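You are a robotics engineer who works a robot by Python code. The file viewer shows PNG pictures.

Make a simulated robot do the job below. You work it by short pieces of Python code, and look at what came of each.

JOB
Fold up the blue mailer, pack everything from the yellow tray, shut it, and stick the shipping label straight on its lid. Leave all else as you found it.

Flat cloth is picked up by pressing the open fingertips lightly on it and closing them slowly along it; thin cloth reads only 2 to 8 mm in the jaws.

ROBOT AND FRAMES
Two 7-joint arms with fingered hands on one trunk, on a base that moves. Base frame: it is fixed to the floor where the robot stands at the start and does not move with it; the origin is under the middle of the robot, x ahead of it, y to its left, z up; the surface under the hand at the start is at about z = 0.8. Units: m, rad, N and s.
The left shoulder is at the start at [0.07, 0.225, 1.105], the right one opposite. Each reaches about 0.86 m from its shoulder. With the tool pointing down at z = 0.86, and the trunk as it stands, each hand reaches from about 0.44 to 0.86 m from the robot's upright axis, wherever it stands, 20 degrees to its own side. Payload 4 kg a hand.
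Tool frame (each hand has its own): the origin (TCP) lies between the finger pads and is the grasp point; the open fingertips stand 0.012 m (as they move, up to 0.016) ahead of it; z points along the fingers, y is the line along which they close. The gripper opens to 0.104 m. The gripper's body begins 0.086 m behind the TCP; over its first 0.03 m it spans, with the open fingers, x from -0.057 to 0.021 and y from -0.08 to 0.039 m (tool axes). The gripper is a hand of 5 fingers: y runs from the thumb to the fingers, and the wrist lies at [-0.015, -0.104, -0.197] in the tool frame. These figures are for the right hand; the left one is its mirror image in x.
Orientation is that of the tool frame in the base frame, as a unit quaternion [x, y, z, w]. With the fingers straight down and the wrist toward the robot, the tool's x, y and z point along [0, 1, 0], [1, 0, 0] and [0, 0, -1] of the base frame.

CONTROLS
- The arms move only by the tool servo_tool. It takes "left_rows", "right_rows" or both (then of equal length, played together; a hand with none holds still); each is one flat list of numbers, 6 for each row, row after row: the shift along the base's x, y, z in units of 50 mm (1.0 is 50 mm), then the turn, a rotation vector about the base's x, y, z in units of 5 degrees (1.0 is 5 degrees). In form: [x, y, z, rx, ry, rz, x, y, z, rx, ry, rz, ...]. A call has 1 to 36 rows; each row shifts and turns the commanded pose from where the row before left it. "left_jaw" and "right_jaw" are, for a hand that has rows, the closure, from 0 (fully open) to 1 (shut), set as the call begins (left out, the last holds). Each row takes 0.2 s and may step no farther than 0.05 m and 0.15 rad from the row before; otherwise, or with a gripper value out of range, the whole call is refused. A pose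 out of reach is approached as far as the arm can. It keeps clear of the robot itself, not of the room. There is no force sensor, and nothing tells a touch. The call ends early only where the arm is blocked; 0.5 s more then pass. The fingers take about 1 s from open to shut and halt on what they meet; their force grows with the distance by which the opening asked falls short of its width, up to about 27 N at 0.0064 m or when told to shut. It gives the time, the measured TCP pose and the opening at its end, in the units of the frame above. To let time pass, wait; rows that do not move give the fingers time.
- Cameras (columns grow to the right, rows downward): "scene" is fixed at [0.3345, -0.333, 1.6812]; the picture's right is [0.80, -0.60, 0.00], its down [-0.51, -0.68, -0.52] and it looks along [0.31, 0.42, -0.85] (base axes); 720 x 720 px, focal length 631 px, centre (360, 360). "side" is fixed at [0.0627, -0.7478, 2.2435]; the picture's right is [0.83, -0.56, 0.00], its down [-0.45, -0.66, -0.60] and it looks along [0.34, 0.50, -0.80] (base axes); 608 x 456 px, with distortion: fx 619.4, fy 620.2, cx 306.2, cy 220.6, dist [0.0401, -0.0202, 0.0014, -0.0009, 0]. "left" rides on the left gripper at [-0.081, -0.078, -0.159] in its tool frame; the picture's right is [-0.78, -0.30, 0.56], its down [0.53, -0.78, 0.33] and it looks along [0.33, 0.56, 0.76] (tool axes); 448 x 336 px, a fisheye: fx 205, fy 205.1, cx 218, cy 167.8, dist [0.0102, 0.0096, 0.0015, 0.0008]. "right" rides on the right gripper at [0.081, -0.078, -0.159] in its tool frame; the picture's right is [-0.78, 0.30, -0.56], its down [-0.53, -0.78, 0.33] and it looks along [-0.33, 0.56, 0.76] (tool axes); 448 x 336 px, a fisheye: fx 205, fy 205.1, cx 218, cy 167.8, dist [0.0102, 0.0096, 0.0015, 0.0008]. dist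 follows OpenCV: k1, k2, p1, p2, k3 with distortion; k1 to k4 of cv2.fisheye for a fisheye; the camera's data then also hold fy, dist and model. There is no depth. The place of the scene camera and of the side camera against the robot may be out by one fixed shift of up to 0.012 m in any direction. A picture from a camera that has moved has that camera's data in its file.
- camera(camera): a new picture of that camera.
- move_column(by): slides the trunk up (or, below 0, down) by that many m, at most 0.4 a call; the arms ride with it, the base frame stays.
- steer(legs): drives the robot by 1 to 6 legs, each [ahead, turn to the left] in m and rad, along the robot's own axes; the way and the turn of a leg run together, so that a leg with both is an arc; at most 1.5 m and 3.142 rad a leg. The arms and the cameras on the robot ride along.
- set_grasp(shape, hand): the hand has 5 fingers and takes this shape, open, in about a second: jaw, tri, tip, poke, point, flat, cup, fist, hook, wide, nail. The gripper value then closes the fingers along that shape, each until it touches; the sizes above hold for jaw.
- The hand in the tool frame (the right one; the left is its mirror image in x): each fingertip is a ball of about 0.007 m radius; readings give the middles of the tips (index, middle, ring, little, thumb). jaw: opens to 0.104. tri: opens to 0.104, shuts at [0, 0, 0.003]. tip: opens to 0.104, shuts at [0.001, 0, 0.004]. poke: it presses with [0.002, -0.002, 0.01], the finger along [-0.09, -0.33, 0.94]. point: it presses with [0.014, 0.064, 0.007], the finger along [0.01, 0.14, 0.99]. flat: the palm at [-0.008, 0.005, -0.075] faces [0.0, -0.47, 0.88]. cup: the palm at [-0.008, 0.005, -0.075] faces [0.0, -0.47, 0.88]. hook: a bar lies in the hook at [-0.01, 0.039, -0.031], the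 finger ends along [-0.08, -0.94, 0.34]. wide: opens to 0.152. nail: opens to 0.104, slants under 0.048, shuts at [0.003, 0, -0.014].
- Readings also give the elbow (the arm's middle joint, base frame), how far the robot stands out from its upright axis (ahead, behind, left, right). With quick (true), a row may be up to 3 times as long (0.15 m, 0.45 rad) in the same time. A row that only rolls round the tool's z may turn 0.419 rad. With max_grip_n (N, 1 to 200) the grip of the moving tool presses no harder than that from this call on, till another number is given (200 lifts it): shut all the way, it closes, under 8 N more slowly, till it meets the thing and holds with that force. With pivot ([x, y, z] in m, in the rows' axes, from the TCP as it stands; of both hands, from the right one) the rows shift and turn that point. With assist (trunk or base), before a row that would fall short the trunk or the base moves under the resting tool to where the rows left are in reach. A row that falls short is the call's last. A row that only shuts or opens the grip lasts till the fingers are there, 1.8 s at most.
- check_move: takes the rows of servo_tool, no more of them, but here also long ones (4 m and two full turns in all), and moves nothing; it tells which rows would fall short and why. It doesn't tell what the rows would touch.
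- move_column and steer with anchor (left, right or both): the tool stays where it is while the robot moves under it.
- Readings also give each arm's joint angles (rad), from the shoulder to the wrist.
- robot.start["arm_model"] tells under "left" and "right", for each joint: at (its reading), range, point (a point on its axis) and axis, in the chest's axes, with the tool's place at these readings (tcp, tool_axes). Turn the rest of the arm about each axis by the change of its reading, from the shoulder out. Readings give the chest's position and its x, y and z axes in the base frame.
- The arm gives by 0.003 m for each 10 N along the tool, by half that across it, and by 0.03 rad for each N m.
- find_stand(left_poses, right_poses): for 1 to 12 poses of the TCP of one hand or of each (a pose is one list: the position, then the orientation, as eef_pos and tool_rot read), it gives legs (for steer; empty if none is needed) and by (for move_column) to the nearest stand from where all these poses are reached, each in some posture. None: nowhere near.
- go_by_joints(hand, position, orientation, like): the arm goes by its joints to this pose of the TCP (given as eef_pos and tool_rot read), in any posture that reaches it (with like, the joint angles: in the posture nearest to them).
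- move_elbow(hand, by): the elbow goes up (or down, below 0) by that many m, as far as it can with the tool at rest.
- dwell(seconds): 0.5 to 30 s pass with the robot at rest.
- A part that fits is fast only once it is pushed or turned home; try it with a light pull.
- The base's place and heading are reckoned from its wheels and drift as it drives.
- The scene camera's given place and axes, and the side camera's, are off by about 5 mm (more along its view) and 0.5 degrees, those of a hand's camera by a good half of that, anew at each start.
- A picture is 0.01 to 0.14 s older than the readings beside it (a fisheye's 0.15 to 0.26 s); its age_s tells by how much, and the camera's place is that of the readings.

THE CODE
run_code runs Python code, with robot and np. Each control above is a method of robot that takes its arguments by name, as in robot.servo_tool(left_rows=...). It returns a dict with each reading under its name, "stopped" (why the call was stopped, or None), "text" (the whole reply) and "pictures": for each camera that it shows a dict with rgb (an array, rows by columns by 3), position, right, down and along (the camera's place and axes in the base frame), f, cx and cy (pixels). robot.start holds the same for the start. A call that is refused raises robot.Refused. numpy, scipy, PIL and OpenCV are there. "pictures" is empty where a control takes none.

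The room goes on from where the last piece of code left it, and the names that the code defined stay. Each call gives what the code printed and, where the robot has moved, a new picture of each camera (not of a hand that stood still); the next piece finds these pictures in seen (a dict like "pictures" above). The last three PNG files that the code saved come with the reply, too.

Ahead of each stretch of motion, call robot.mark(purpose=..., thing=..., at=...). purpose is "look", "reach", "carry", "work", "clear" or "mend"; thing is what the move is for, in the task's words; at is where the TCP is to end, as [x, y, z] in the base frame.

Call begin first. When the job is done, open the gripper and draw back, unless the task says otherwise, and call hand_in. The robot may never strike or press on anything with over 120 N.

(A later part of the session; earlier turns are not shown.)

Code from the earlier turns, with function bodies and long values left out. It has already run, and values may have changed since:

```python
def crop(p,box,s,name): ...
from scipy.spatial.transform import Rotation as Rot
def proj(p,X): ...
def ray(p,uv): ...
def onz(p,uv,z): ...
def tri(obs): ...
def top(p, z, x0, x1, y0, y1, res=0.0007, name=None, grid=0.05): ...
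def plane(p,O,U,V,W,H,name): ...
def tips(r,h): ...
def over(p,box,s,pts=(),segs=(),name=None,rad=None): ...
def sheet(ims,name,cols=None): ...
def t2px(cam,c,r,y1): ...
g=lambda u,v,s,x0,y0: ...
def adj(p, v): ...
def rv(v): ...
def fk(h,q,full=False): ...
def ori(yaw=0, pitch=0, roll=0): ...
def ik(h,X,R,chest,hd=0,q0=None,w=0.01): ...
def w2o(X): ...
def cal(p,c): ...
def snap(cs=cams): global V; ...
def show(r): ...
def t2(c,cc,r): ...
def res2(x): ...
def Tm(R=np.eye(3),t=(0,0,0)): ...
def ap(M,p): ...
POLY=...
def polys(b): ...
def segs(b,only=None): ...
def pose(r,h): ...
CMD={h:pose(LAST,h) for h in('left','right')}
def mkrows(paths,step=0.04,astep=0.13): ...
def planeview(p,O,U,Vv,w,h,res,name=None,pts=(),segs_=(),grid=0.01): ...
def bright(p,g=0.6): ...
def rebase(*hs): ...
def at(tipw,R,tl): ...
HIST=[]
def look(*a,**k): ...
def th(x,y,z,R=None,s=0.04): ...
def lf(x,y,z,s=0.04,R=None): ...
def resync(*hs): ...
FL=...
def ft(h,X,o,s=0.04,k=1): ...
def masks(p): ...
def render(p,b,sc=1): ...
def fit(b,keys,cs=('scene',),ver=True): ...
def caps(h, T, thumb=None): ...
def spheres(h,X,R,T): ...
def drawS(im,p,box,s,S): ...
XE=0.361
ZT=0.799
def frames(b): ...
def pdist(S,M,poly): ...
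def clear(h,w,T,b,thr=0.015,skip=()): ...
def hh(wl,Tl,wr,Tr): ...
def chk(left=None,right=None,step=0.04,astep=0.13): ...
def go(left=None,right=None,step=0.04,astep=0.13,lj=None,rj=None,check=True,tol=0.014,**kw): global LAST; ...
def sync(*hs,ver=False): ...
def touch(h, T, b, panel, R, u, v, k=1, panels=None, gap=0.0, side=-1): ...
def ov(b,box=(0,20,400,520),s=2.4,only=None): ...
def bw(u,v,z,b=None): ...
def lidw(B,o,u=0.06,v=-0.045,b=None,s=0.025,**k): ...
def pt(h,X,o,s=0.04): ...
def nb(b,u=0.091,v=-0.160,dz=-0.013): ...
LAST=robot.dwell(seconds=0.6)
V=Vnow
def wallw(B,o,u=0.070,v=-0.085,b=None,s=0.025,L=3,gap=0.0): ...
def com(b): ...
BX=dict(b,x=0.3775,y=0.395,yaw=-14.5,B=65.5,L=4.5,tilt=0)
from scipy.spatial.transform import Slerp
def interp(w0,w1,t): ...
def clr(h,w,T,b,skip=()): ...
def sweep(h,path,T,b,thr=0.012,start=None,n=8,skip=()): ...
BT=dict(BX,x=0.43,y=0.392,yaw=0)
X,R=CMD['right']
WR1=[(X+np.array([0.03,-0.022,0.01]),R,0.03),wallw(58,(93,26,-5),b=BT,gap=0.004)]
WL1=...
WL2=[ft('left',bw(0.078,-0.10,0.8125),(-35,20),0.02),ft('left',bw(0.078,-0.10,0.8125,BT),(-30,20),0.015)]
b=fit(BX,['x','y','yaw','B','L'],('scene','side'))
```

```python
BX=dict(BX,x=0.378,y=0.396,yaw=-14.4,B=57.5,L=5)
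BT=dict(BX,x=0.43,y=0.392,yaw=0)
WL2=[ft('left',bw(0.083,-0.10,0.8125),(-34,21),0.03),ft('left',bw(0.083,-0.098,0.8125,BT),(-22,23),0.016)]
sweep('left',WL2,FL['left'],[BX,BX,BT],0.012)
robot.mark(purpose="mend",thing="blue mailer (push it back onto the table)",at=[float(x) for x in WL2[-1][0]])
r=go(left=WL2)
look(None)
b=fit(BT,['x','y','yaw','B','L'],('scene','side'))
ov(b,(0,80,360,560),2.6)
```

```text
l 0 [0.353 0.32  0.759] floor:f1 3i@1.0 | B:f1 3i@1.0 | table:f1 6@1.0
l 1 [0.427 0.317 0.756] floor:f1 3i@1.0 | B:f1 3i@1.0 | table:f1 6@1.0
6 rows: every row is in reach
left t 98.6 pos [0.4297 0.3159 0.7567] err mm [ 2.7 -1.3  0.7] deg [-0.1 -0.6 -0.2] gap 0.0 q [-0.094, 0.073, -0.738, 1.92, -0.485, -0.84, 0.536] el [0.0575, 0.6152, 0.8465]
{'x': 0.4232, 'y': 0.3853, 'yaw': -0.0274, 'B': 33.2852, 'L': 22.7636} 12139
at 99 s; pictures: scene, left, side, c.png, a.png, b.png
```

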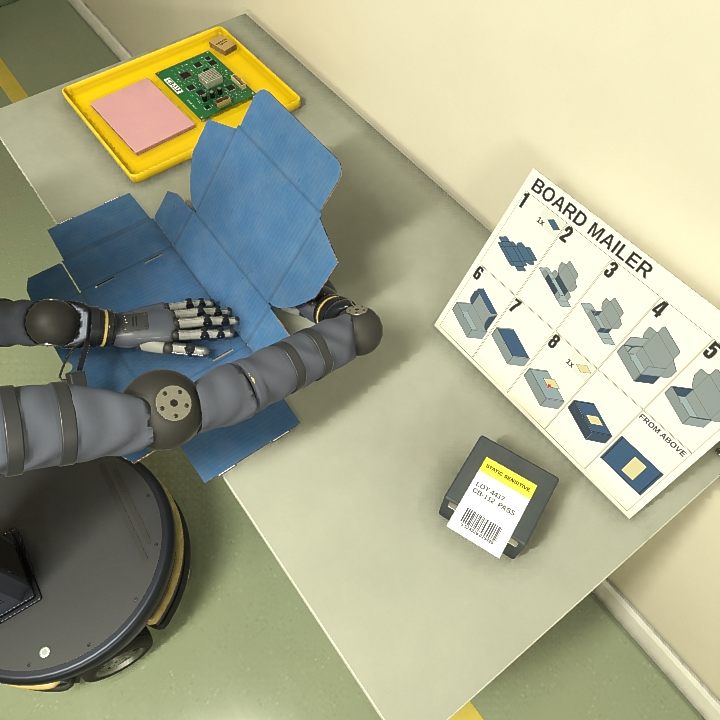

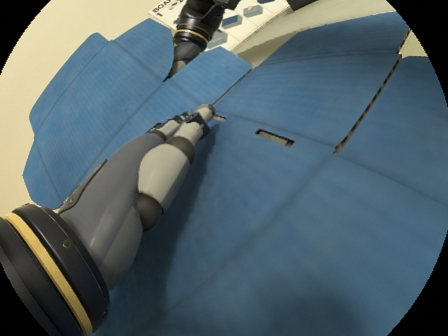

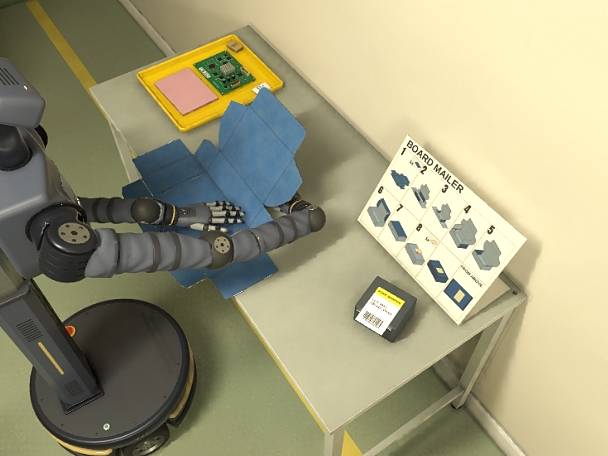

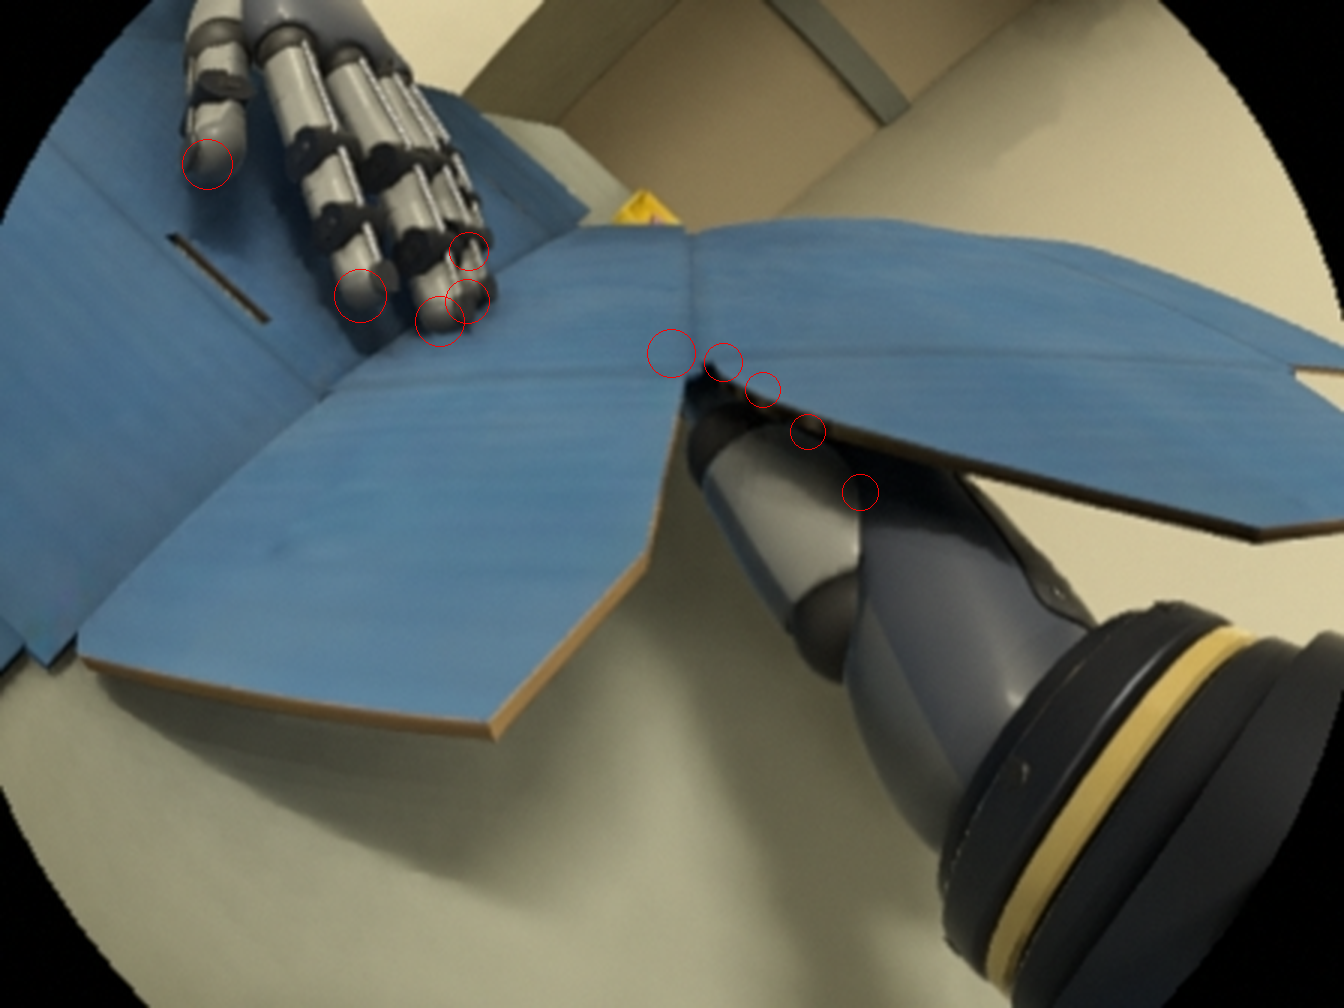

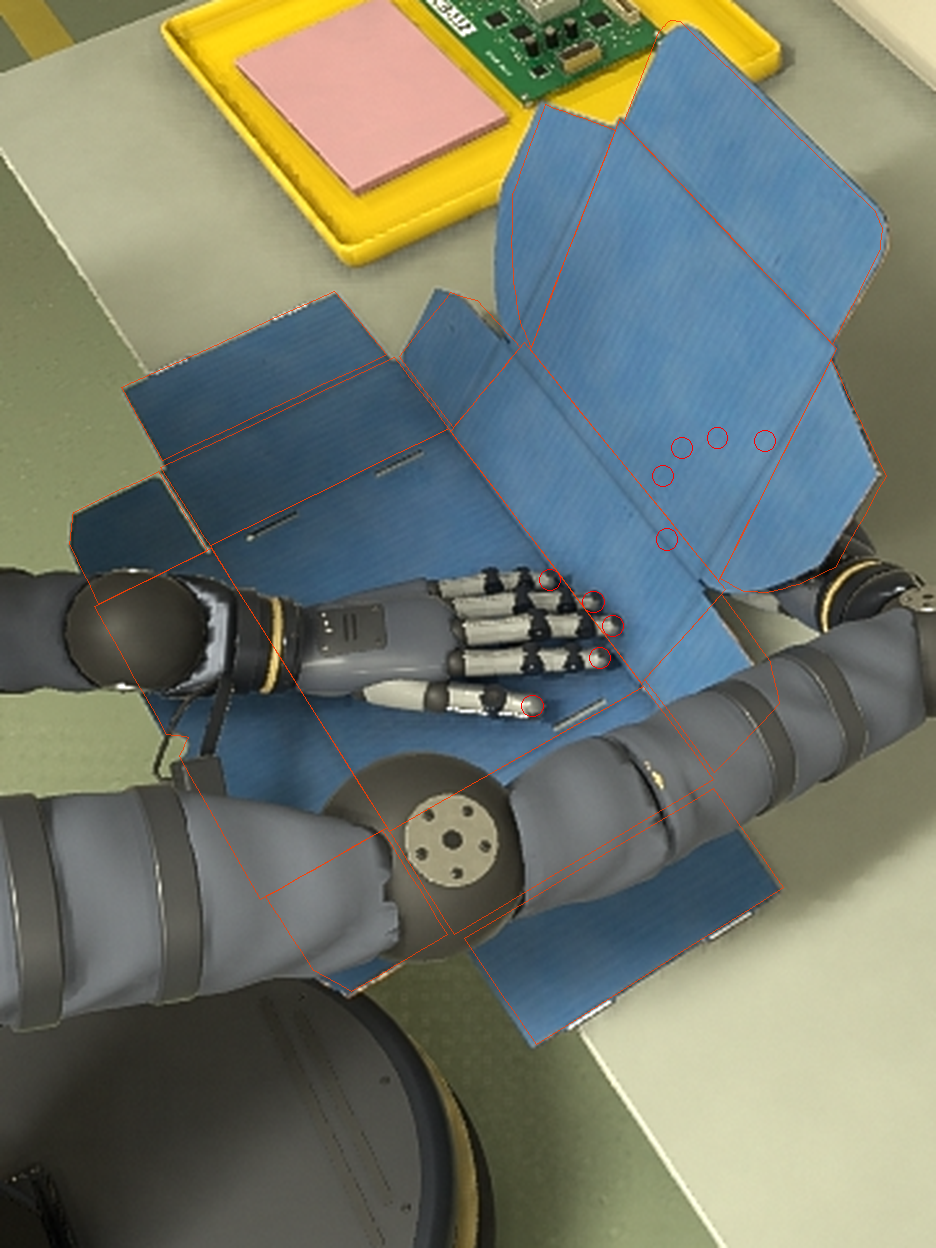

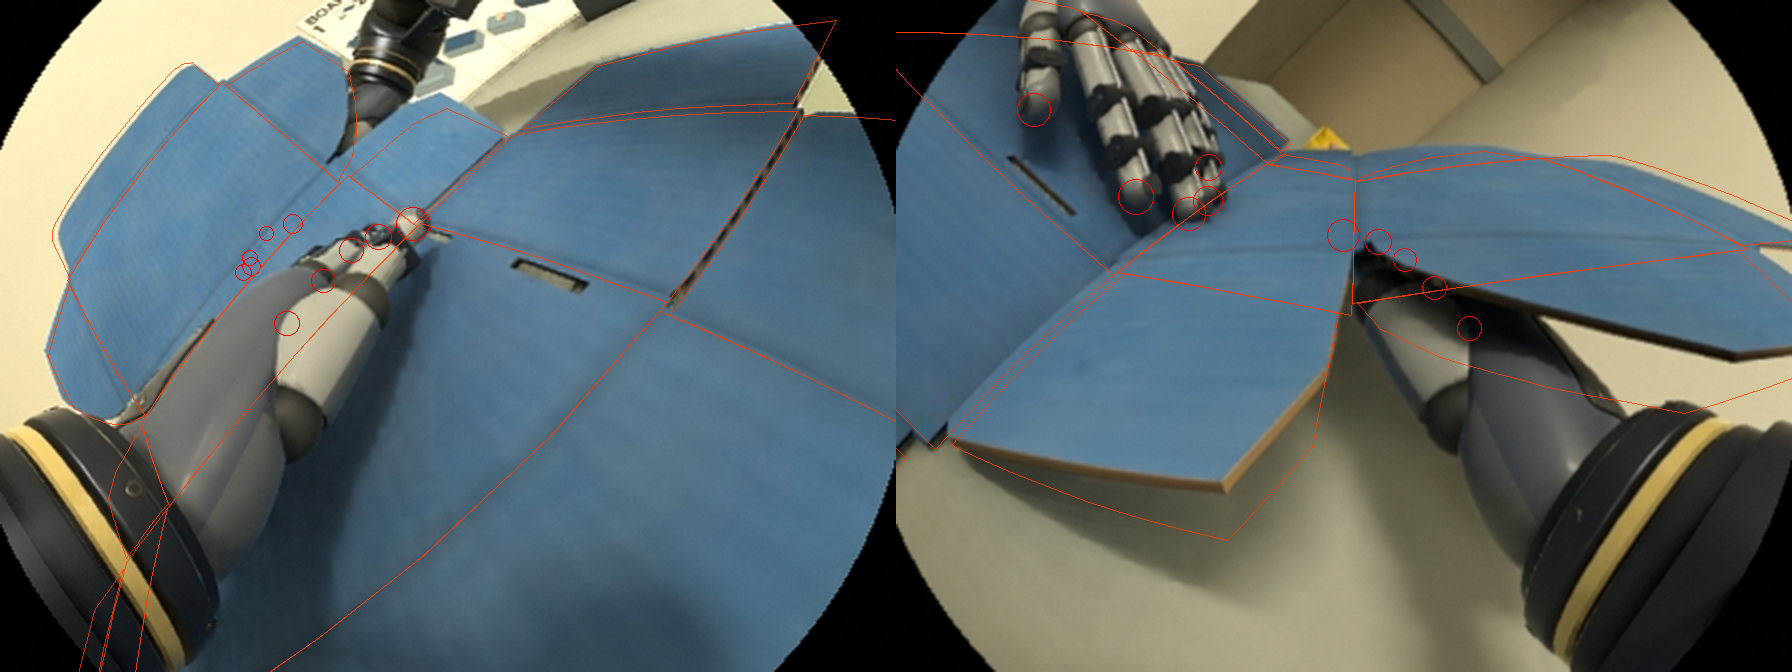

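```python
b=fit(dict(b,B=46,L=5),['x','y','yaw','B','L'],('scene','side','left','right'))
ov(b,(0,80,360,560),2.0)
print('L',clear('left',pose(LAST,'left'),FL['left'],b,0.012)); print('R',clear('right',pose(LAST,'right'),FL['right'],b,0.02))
print(np.round(tips(LAST,'left'),4))
```

```text
{'x': 0.4231, 'y': 0.3859, 'yaw': -0.1873, 'B': 47.6465, 'L': 2.1286} 22030
L floor:f1 5i | B:f1 -2i | table:f1 8
R B:th -1o | L:th 1o | WR:th 4o | EBR:th 10o
[[0.4978 0.2755 0.8167]
 [0.5166 0.2911 0.8184]
 [0.5163 0.3154 0.8181]
 [0.5017 0.3457 0.8202]
 [0.4448 0.2651 0.8221]]
at 99 s; pictures: a.png, b.png
```

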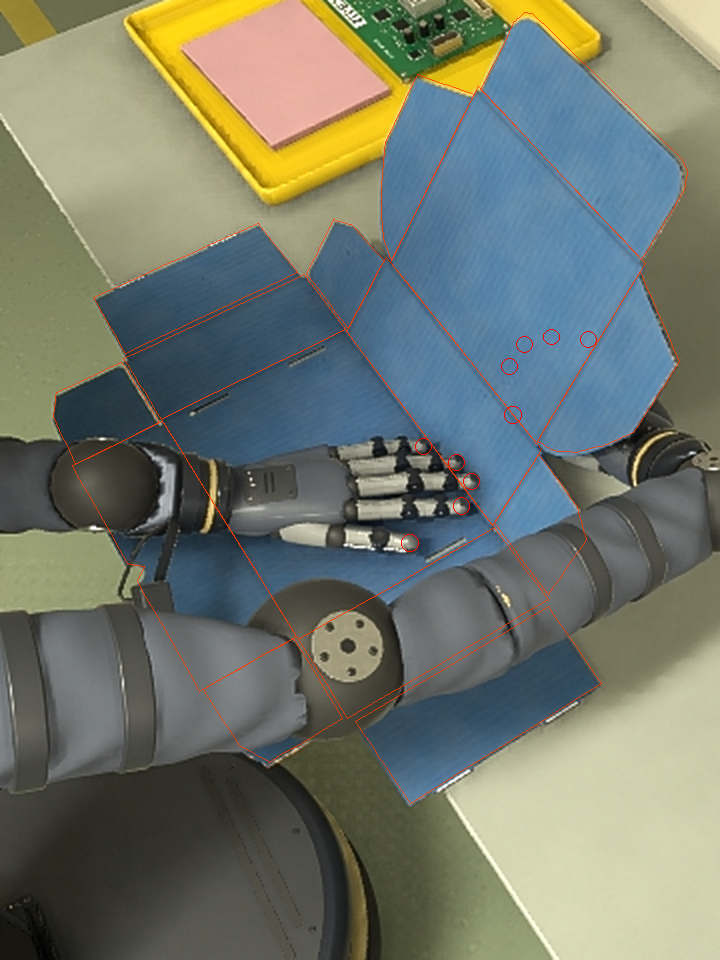

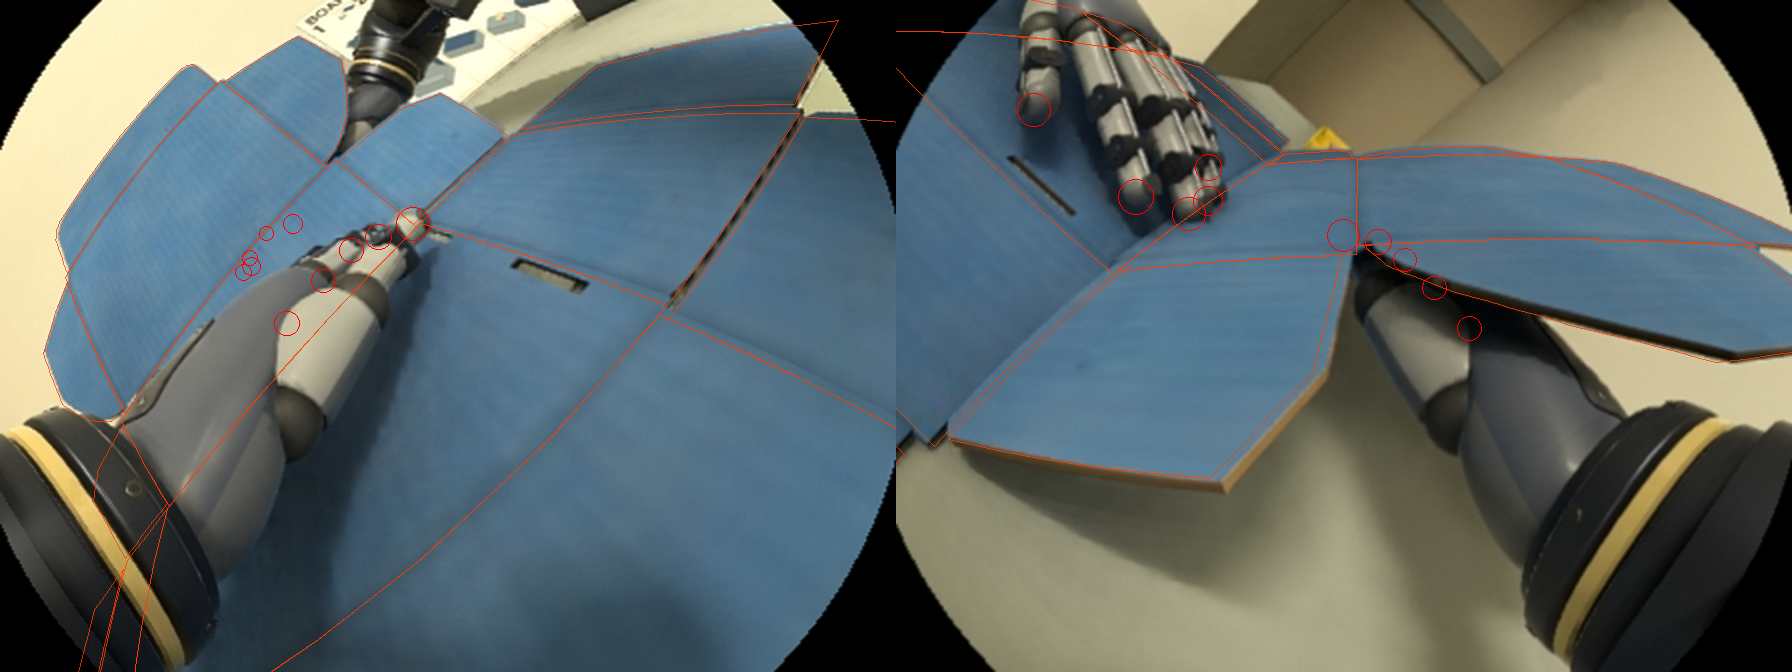

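```python
BX=dict(b,L=3)
oL=(-22,24)
def holdu(B,b=None,gap=0.001):
    b=dict(b or BX,B=B,L=0)
    for u in np.arange(0.08,-0.05,-0.001):
        if clr('left',ft('left',bw(u,-0.092,0.8095,b),oL),FL['left'],b)['B'][0]>gap and clr('left',ft('left',bw(u,-0.092,0.8095,b),oL),FL['left'],b)['B'][2]=='i': return u
planA=[(62,(94,26,-5)),(80,(97,24,-5)),(98,(99,22,-5)),(116,(99,20,-5)),(132,(99,20,-5)),(143,(99,20,-5)),(152,(99,20,-5)),(159,(99,20,-5))]
WA=[wallw(B,o,v=-0.08,s=0.025) for B,o in planA]
US=[holdu(B) for B,o in planA]; print(np.round(US,3))
WH=[ft('left',bw(u,-0.092,0.803),oL) for u in US]
for (B,o),w,wl in zip(planA,WA,WH):
    bb=dict(BX,B=B,L=0); print(B,'L:',clear('left',(wl[0]+[0,0,.004],wl[1]),FL['left'],bb,0.004),'R:',clear('right',w,FL['right'],bb,0.006),hh(wl,FL['left'],w,FL['right']))
chk(left=WH,right=WA)
```

```text
[0.08  0.08  0.077 0.073 0.066 0.059 0.049 0.035]
62 L: floor:f1 -2i | B:f2 3i | table:f1 1 R: B:th -0o f2-th 58
80 L: floor:f1 -2i | B:f2 1i | table:f1 1 R: B:th -0o f2-th 55
98 L: floor:f1 -2i | B:f2 2i | table:f1 1 R: B:th -0o f1-th 52
116 L: floor:f1 -2i | B:f2 2i | table:f1 1 R: B:th -0o f1-th 40
132 L: floor:f1 -2i | B:f2 3i | table:f1 1 R: B:th -0o f1-th 27
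143 L: floor:f1 -2i | B:f2 3i | table:f1 1 R: B:th -0o f1-th 18
152 L: floor:f1 -2i | B:f2 4i | table:f1 1 R: B:th -0o f1-th 13
159 L: floor:f1 -2i | B:f2 3i | L:wrist -1i | T:wrist -11i | table:f1 1 R: B:th -0o f1-th 11
8 rows: every row is in reach
at 99 s; pictures: scene, side
```

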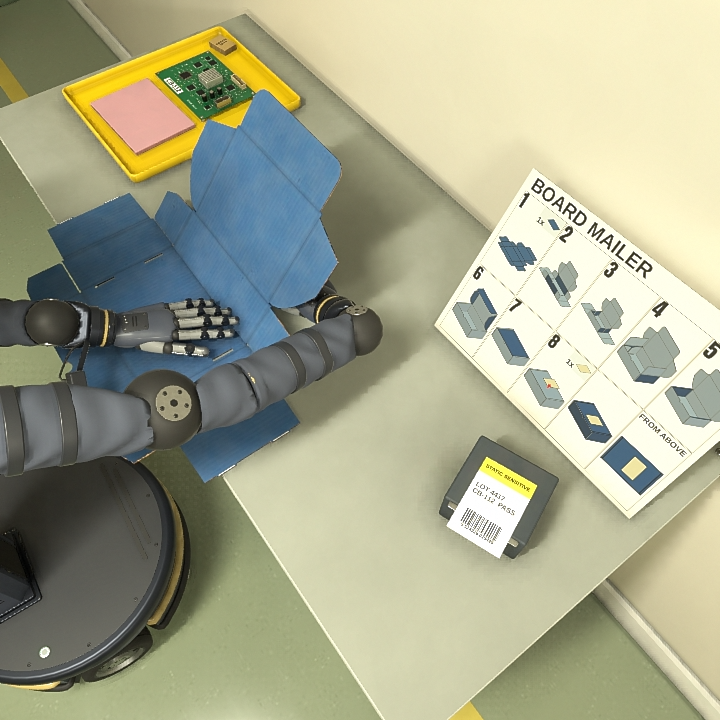

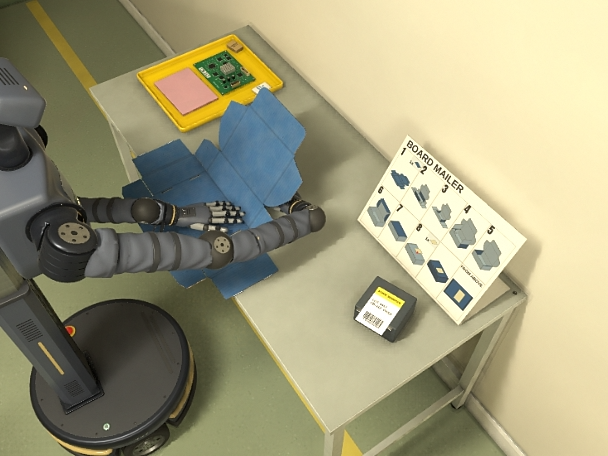

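```python
planA=planA[:6]+[(150,(99,20,-5)),(156,(99,20,-5))]
WA=[wallw(B,o,v=-0.08,s=0.018) for B,o in planA]
US=[holdu(B,gap=0.0) for B,o in planA]; US[0]=US[1]=0.079; print(np.round(US,3))
WH=[ft('left',bw(u,-0.092,0.803),oL) for u in US]
robot.mark(purpose="work",thing="back wall of the blue mailer",at=[float(x) for x in WA[-1][0]])
r=go(left=WH,right=WA)
look(None)
b=fit(dict(BX,B=155,L=3),['x','y','yaw','B','L'],('scene','side','right'))
ov(b,(0,150,360,560),2.6)
```

```text
[0.079 0.079 0.078 0.074 0.068 0.061 0.054 0.045]
12 rows: every row is in reach
left t 101.7 pos [0.385  0.3171 0.7448] err mm [ 2.3  0.5 -0.1] deg [-0.2 -0.3  0.2] gap 0.0959 q [-0.147, 0.162, -0.86, 1.965, -0.649, -0.853, 0.738] el [0.0412, 0.6419, 0.8472]
right t 101.7 pos [0.5061 0.2755 0.7829] err mm [ 2.7 -0.6  4.3] deg [ 1.1  0.7 -0.4] gap 0.0 q [0.86, 0.593, -1.133, 1.248, 2.066, -1.115, -1.592] el [0.2622, -0.0294, 0.9966]
{'x': 0.4049, 'y': 0.4012, 'yaw': 0.327, 'B': 136.5908, 'L': 8.2816} 12107
at 102 s; pictures: scene, right, left, side, c.png, a.png, b.png
```

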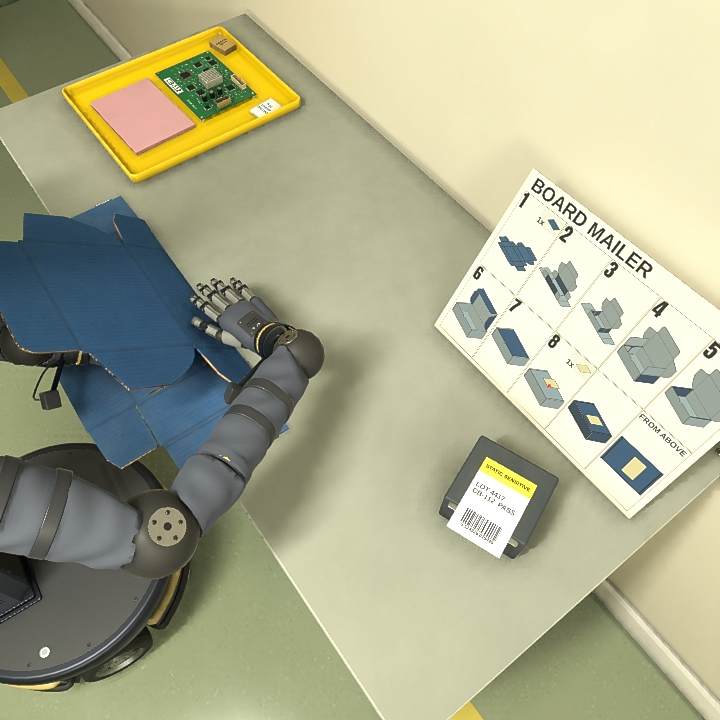

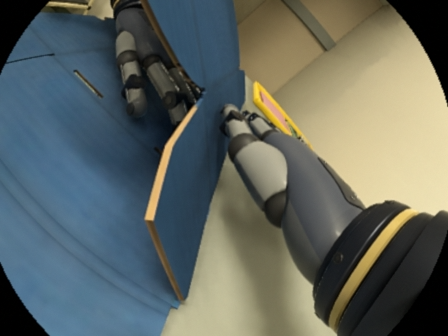

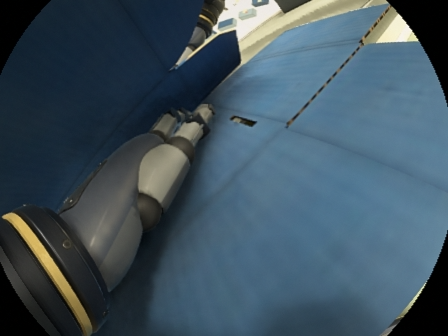

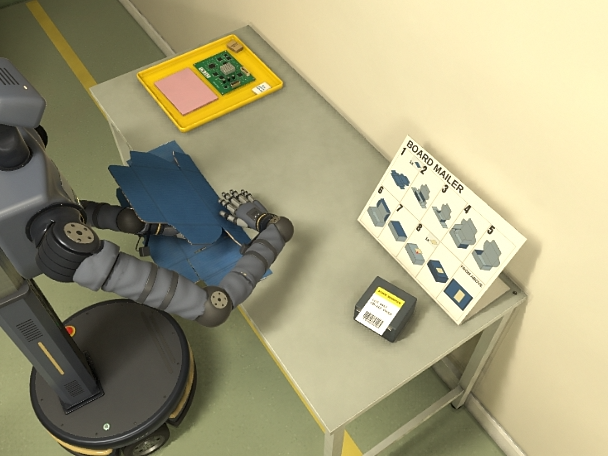

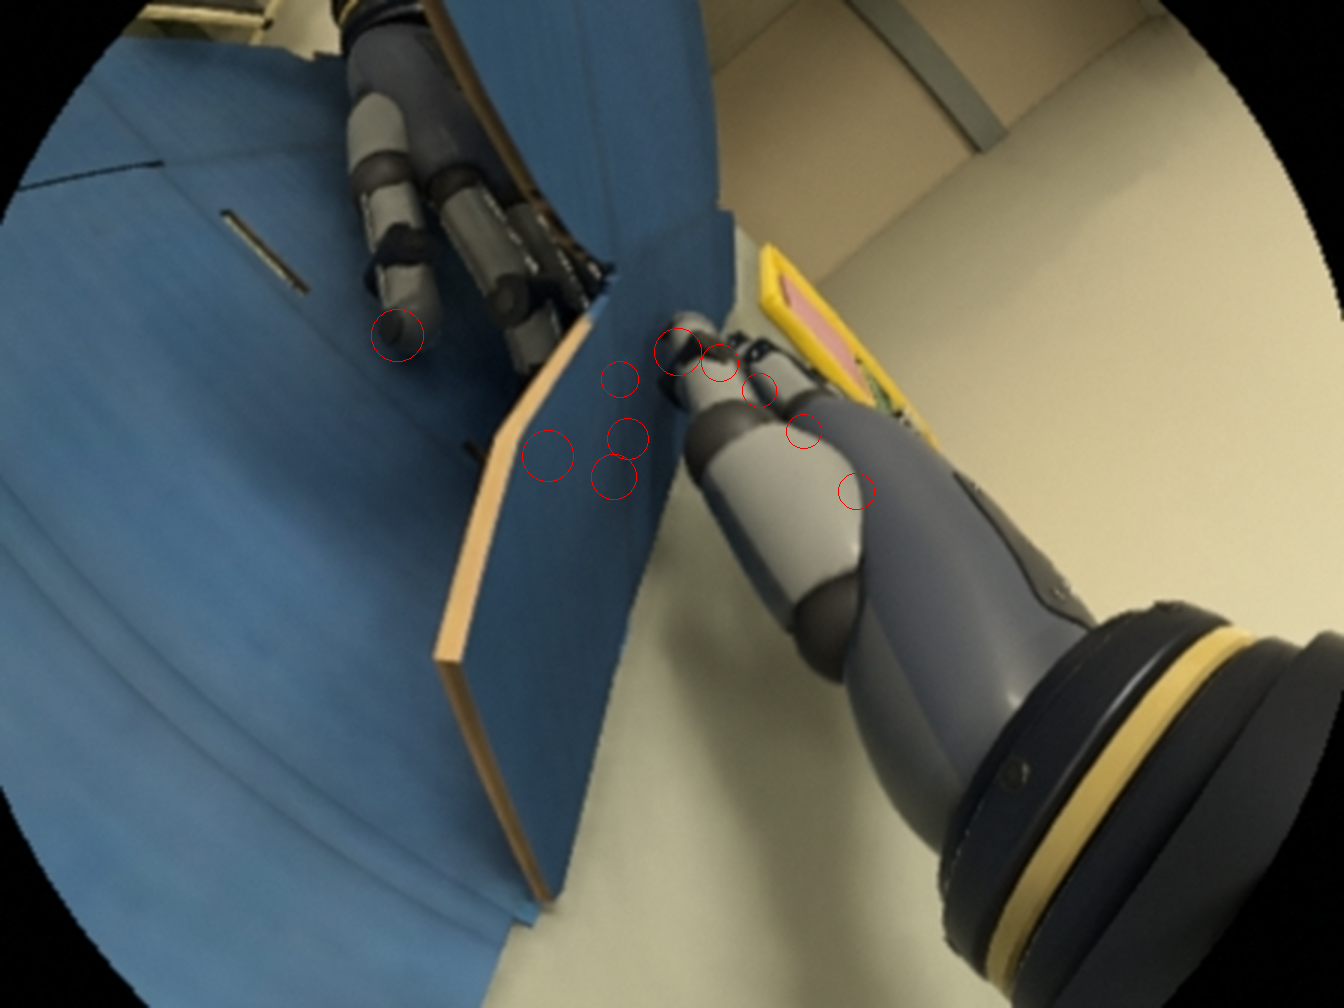

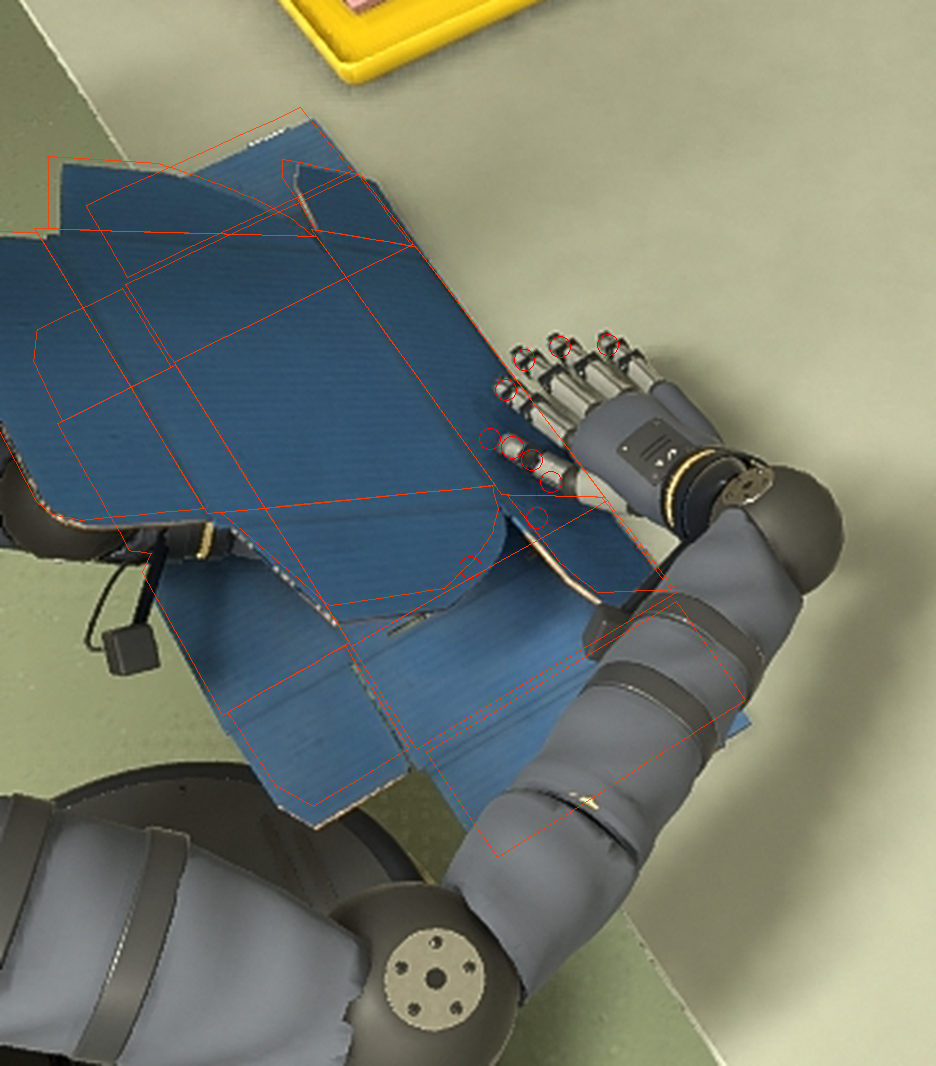

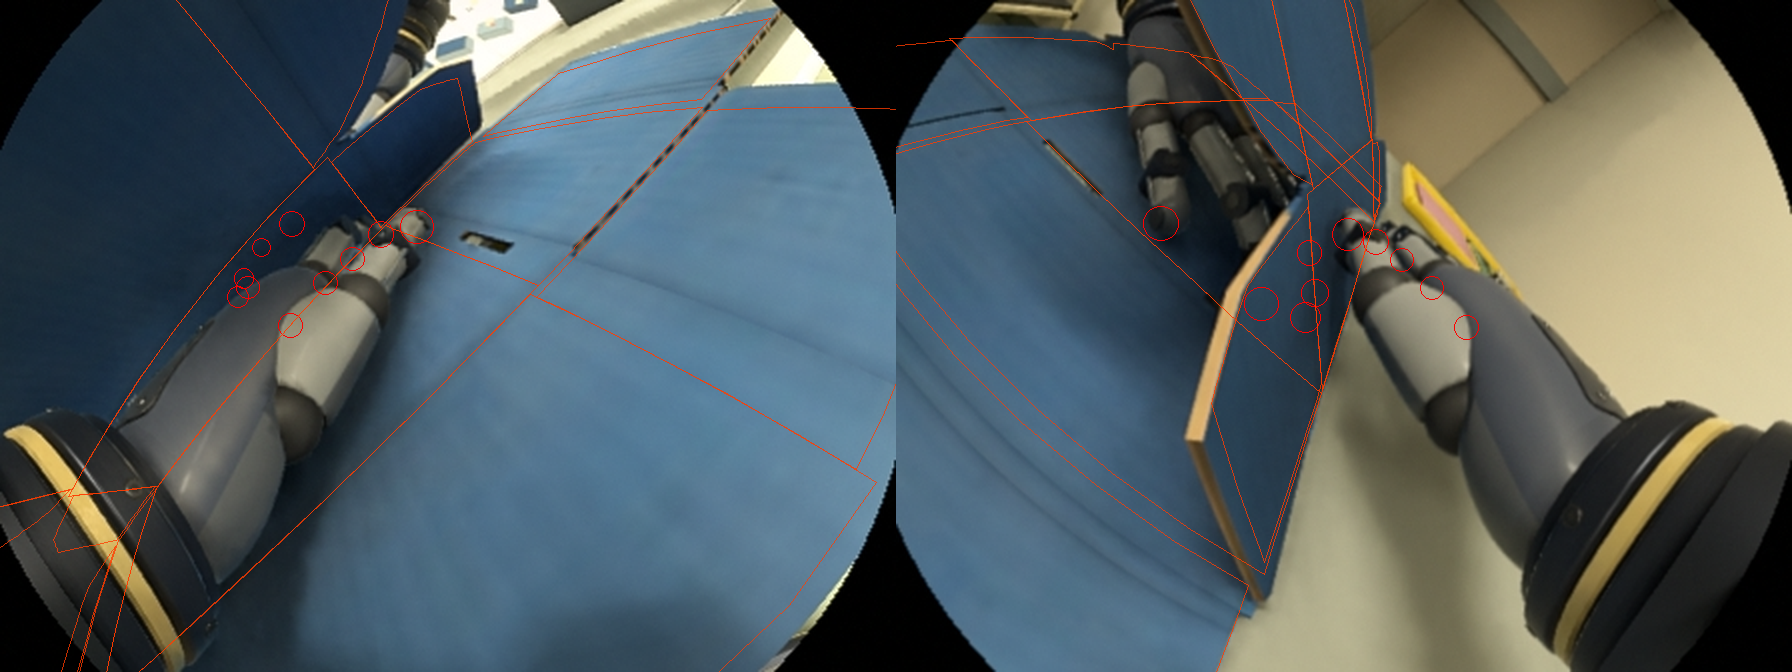

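```python
b=fit(dict(BX,x=0.405,y=0.388,yaw=-1,B=136,L=8),['x','y','yaw','B','L'],('scene','side','left','right'))
ov(b,(0,150,360,560),2.0)
print(np.round(tips(LAST,'left'),4)); print(np.round(tips(LAST,'right'),4))
X,R=pose(LAST,'right'); print('thumb tool',R.T@(tips(LAST,'right')[4]-X))
```

```text
{'x': 0.4034, 'y': 0.3873, 'yaw': -0.0426, 'B': 133.9578, 'L': 9.4962} 17806
[[0.4512 0.2764 0.8086]
 [0.4723 0.297  0.8059]
 [0.4701 0.3182 0.808 ]
 [0.456  0.3479 0.8089]
 [0.3997 0.2669 0.8108]]
[[0.4776 0.3528 0.8398]
 [0.4991 0.3673 0.8394]
 [0.5221 0.3605 0.8432]
 [0.5471 0.3402 0.8479]
 [0.4585 0.306  0.8464]]
thumb tool [ 0.0376  0.0586 -0.0487]
at 102 s; pictures: a.png, b.png
```

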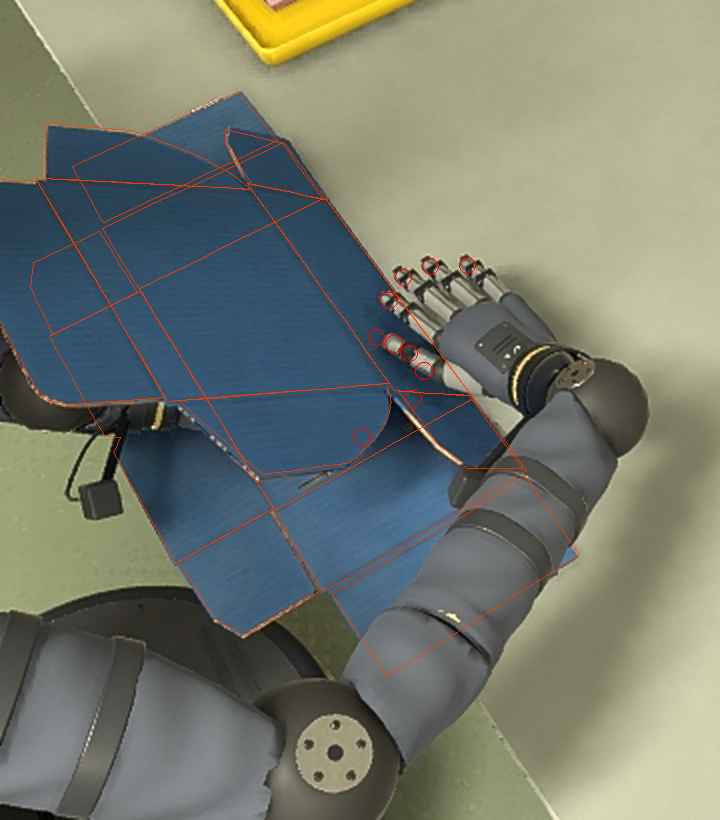

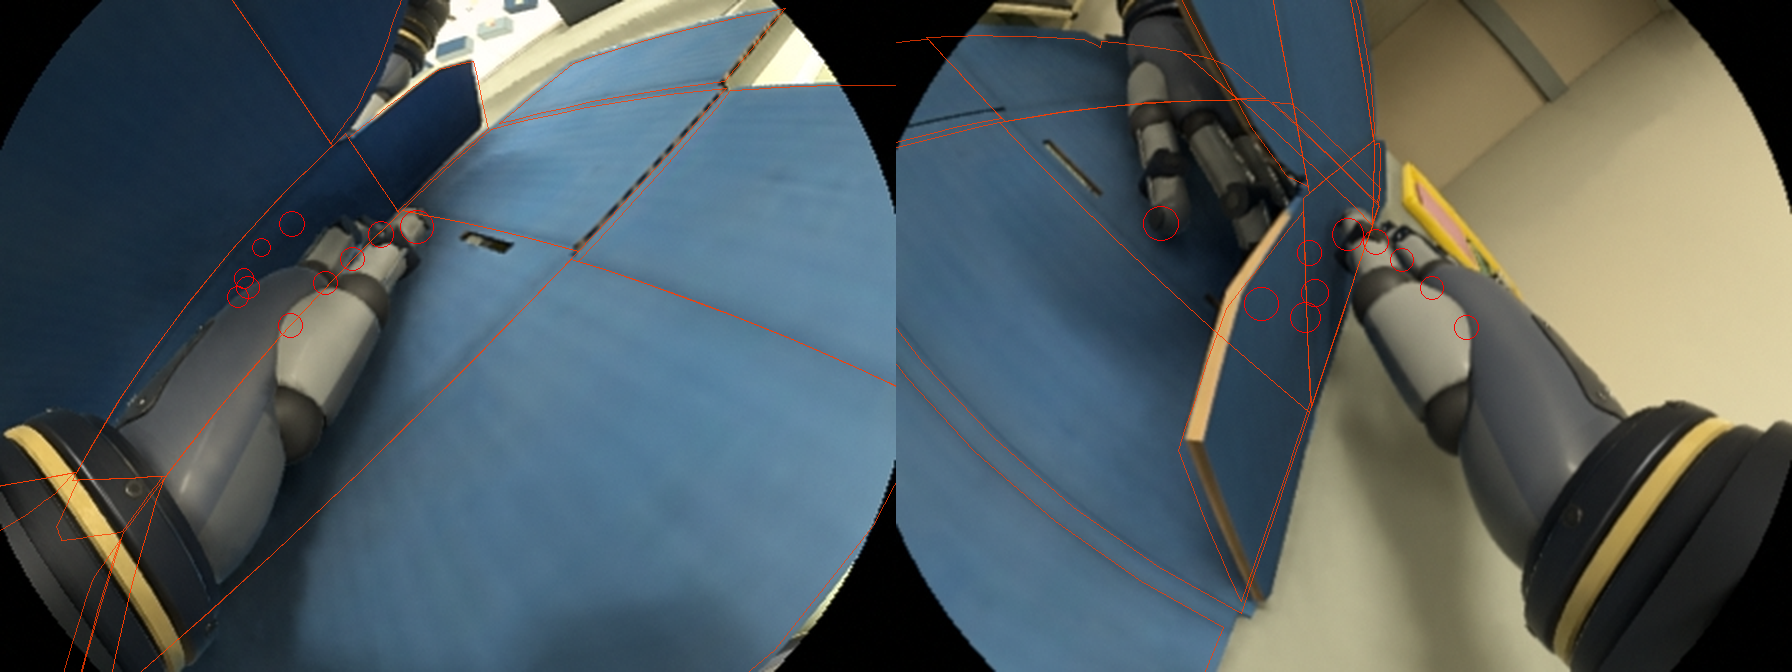

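```python
BX=dict(b); Vnow=V
rr,V=HIST[13]
bb=fit(dict(BX,x=0.345,y=0.395,yaw=-15,B=85,L=5),['x','y','yaw','B','L'],('scene','side','left','right'))
LL=LAST; LAST=rr
ov(bb,(0,60,400,560),2.0)
print(np.round(tips(rr,'right'),3), np.round(tips(rr,'left'),3))
LAST=LL; V=Vnow
```

```text
{'x': 0.3471, 'y': 0.3902, 'yaw': -13.1088, 'B': 85.8396, 'L': 6.5769} 10327
[[0.444 0.317 0.964]
 [0.462 0.332 0.968]
 [0.486 0.326 0.974]
 [0.51  0.305 0.976]
 [0.422 0.268 0.962]] [[0.397 0.428 0.814]
 [0.404 0.444 0.815]
 [0.38  0.478 0.872]
 [0.382 0.489 0.876]
 [0.399 0.438 0.816]]
at 102 s; pictures: a.png, b.png
```

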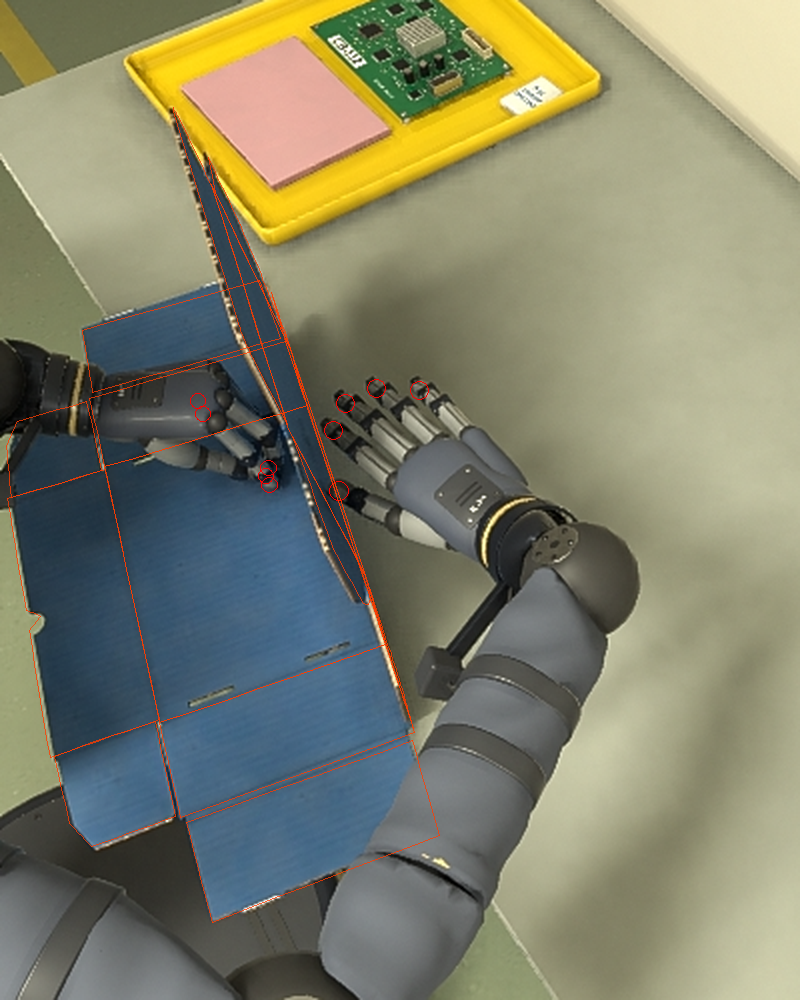

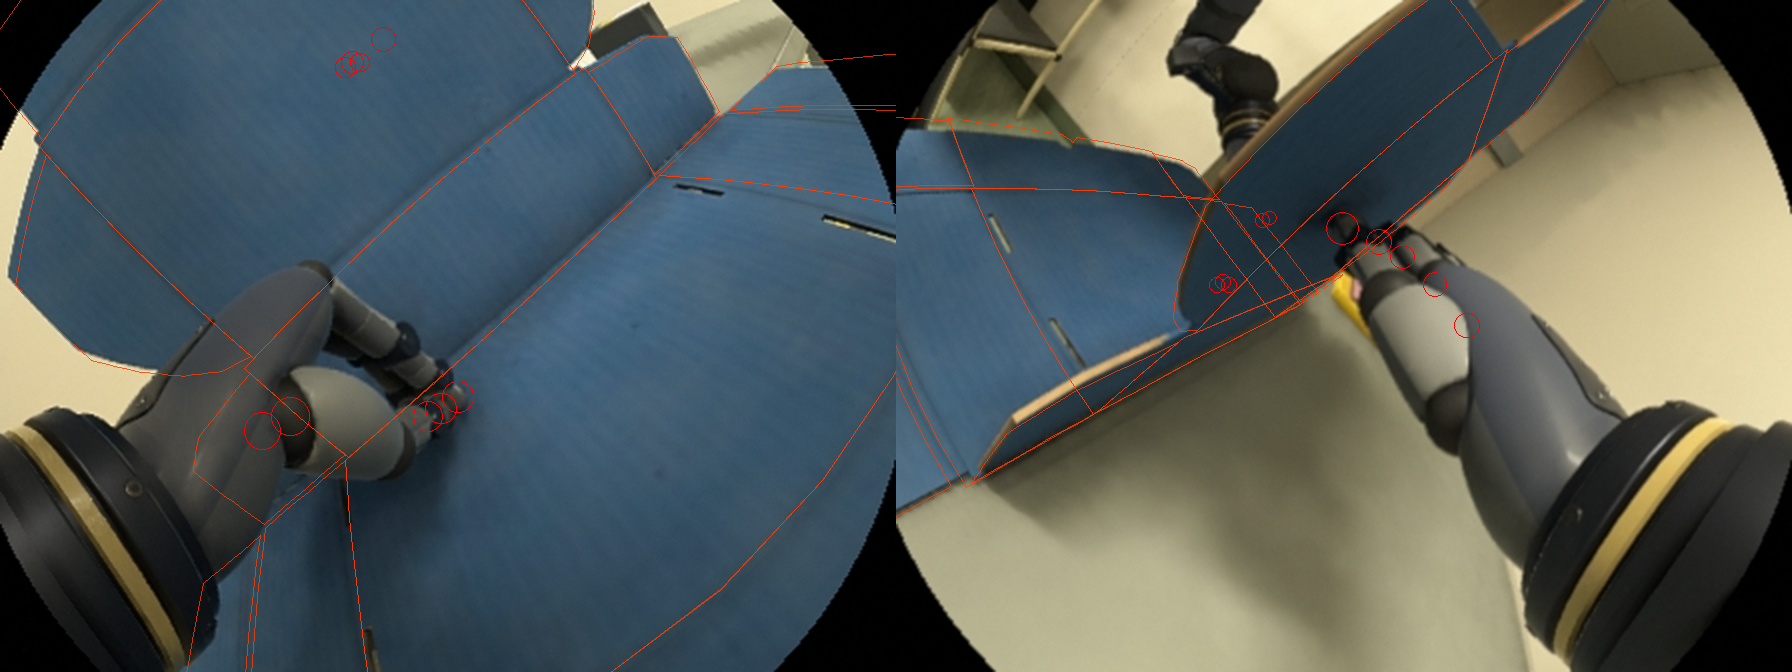

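```python
LAST=robot.dwell(seconds=6.0)
look(None)
b=fit(BX,['x','y','yaw','B','L'],('scene','side','left','right'))
b1=dict(BX,x=0.405,y=0.387,yaw=0)
WB=[wallw(B,o,v=-0.08,s=0.03,b=b1,u=u) for B,o,u in [(128,(99,20,-5),0.06),(105,(99,22,-5),0.066),(82,(97,24,-5),0.07)]]
WB.append(wallw(58,(94,26,-5),v=-0.08,s=0.03,b=dict(b1,x=0.43)))
robot.mark(purpose="clear",thing="back wall of the blue mailer",at=[float(x) for x in WB[-1][0]])
r=go(right=WB)
LAST=robot.dwell(seconds=0.8)
look(None)
b=fit(dict(b1,B=65,L=4),['x','y','yaw','B','L'],('scene','side','left','right'))
ov(b,(0,60,400,560),2.0)
print('R',clear('right',pose(LAST,'right'),FL['right'],b,0.04))
```

```text
{'x': 0.4022, 'y': 0.3865, 'yaw': 0.1274, 'B': 135.5356, 'L': 5.8975} 17890
5 rows: every row is in reach
right t 109.4 pos [0.6147 0.2782 0.7916] err mm [ 1.5 -1.8  0. ] deg [ 0.4 -0.1 -0.2] gap 0.0 q [1.058, 0.211, -1.016, 0.419, 2.121, -1.37, -1.899] el [0.3372, 0.0871, 1.0246]
{'x': 0.4026, 'y': 0.3874, 'yaw': -0.8526, 'B': 69.0691, 'L': 7.7232} 21020
R
at 110 s; pictures: scene, right, side, c.png, a.png, b.png
```

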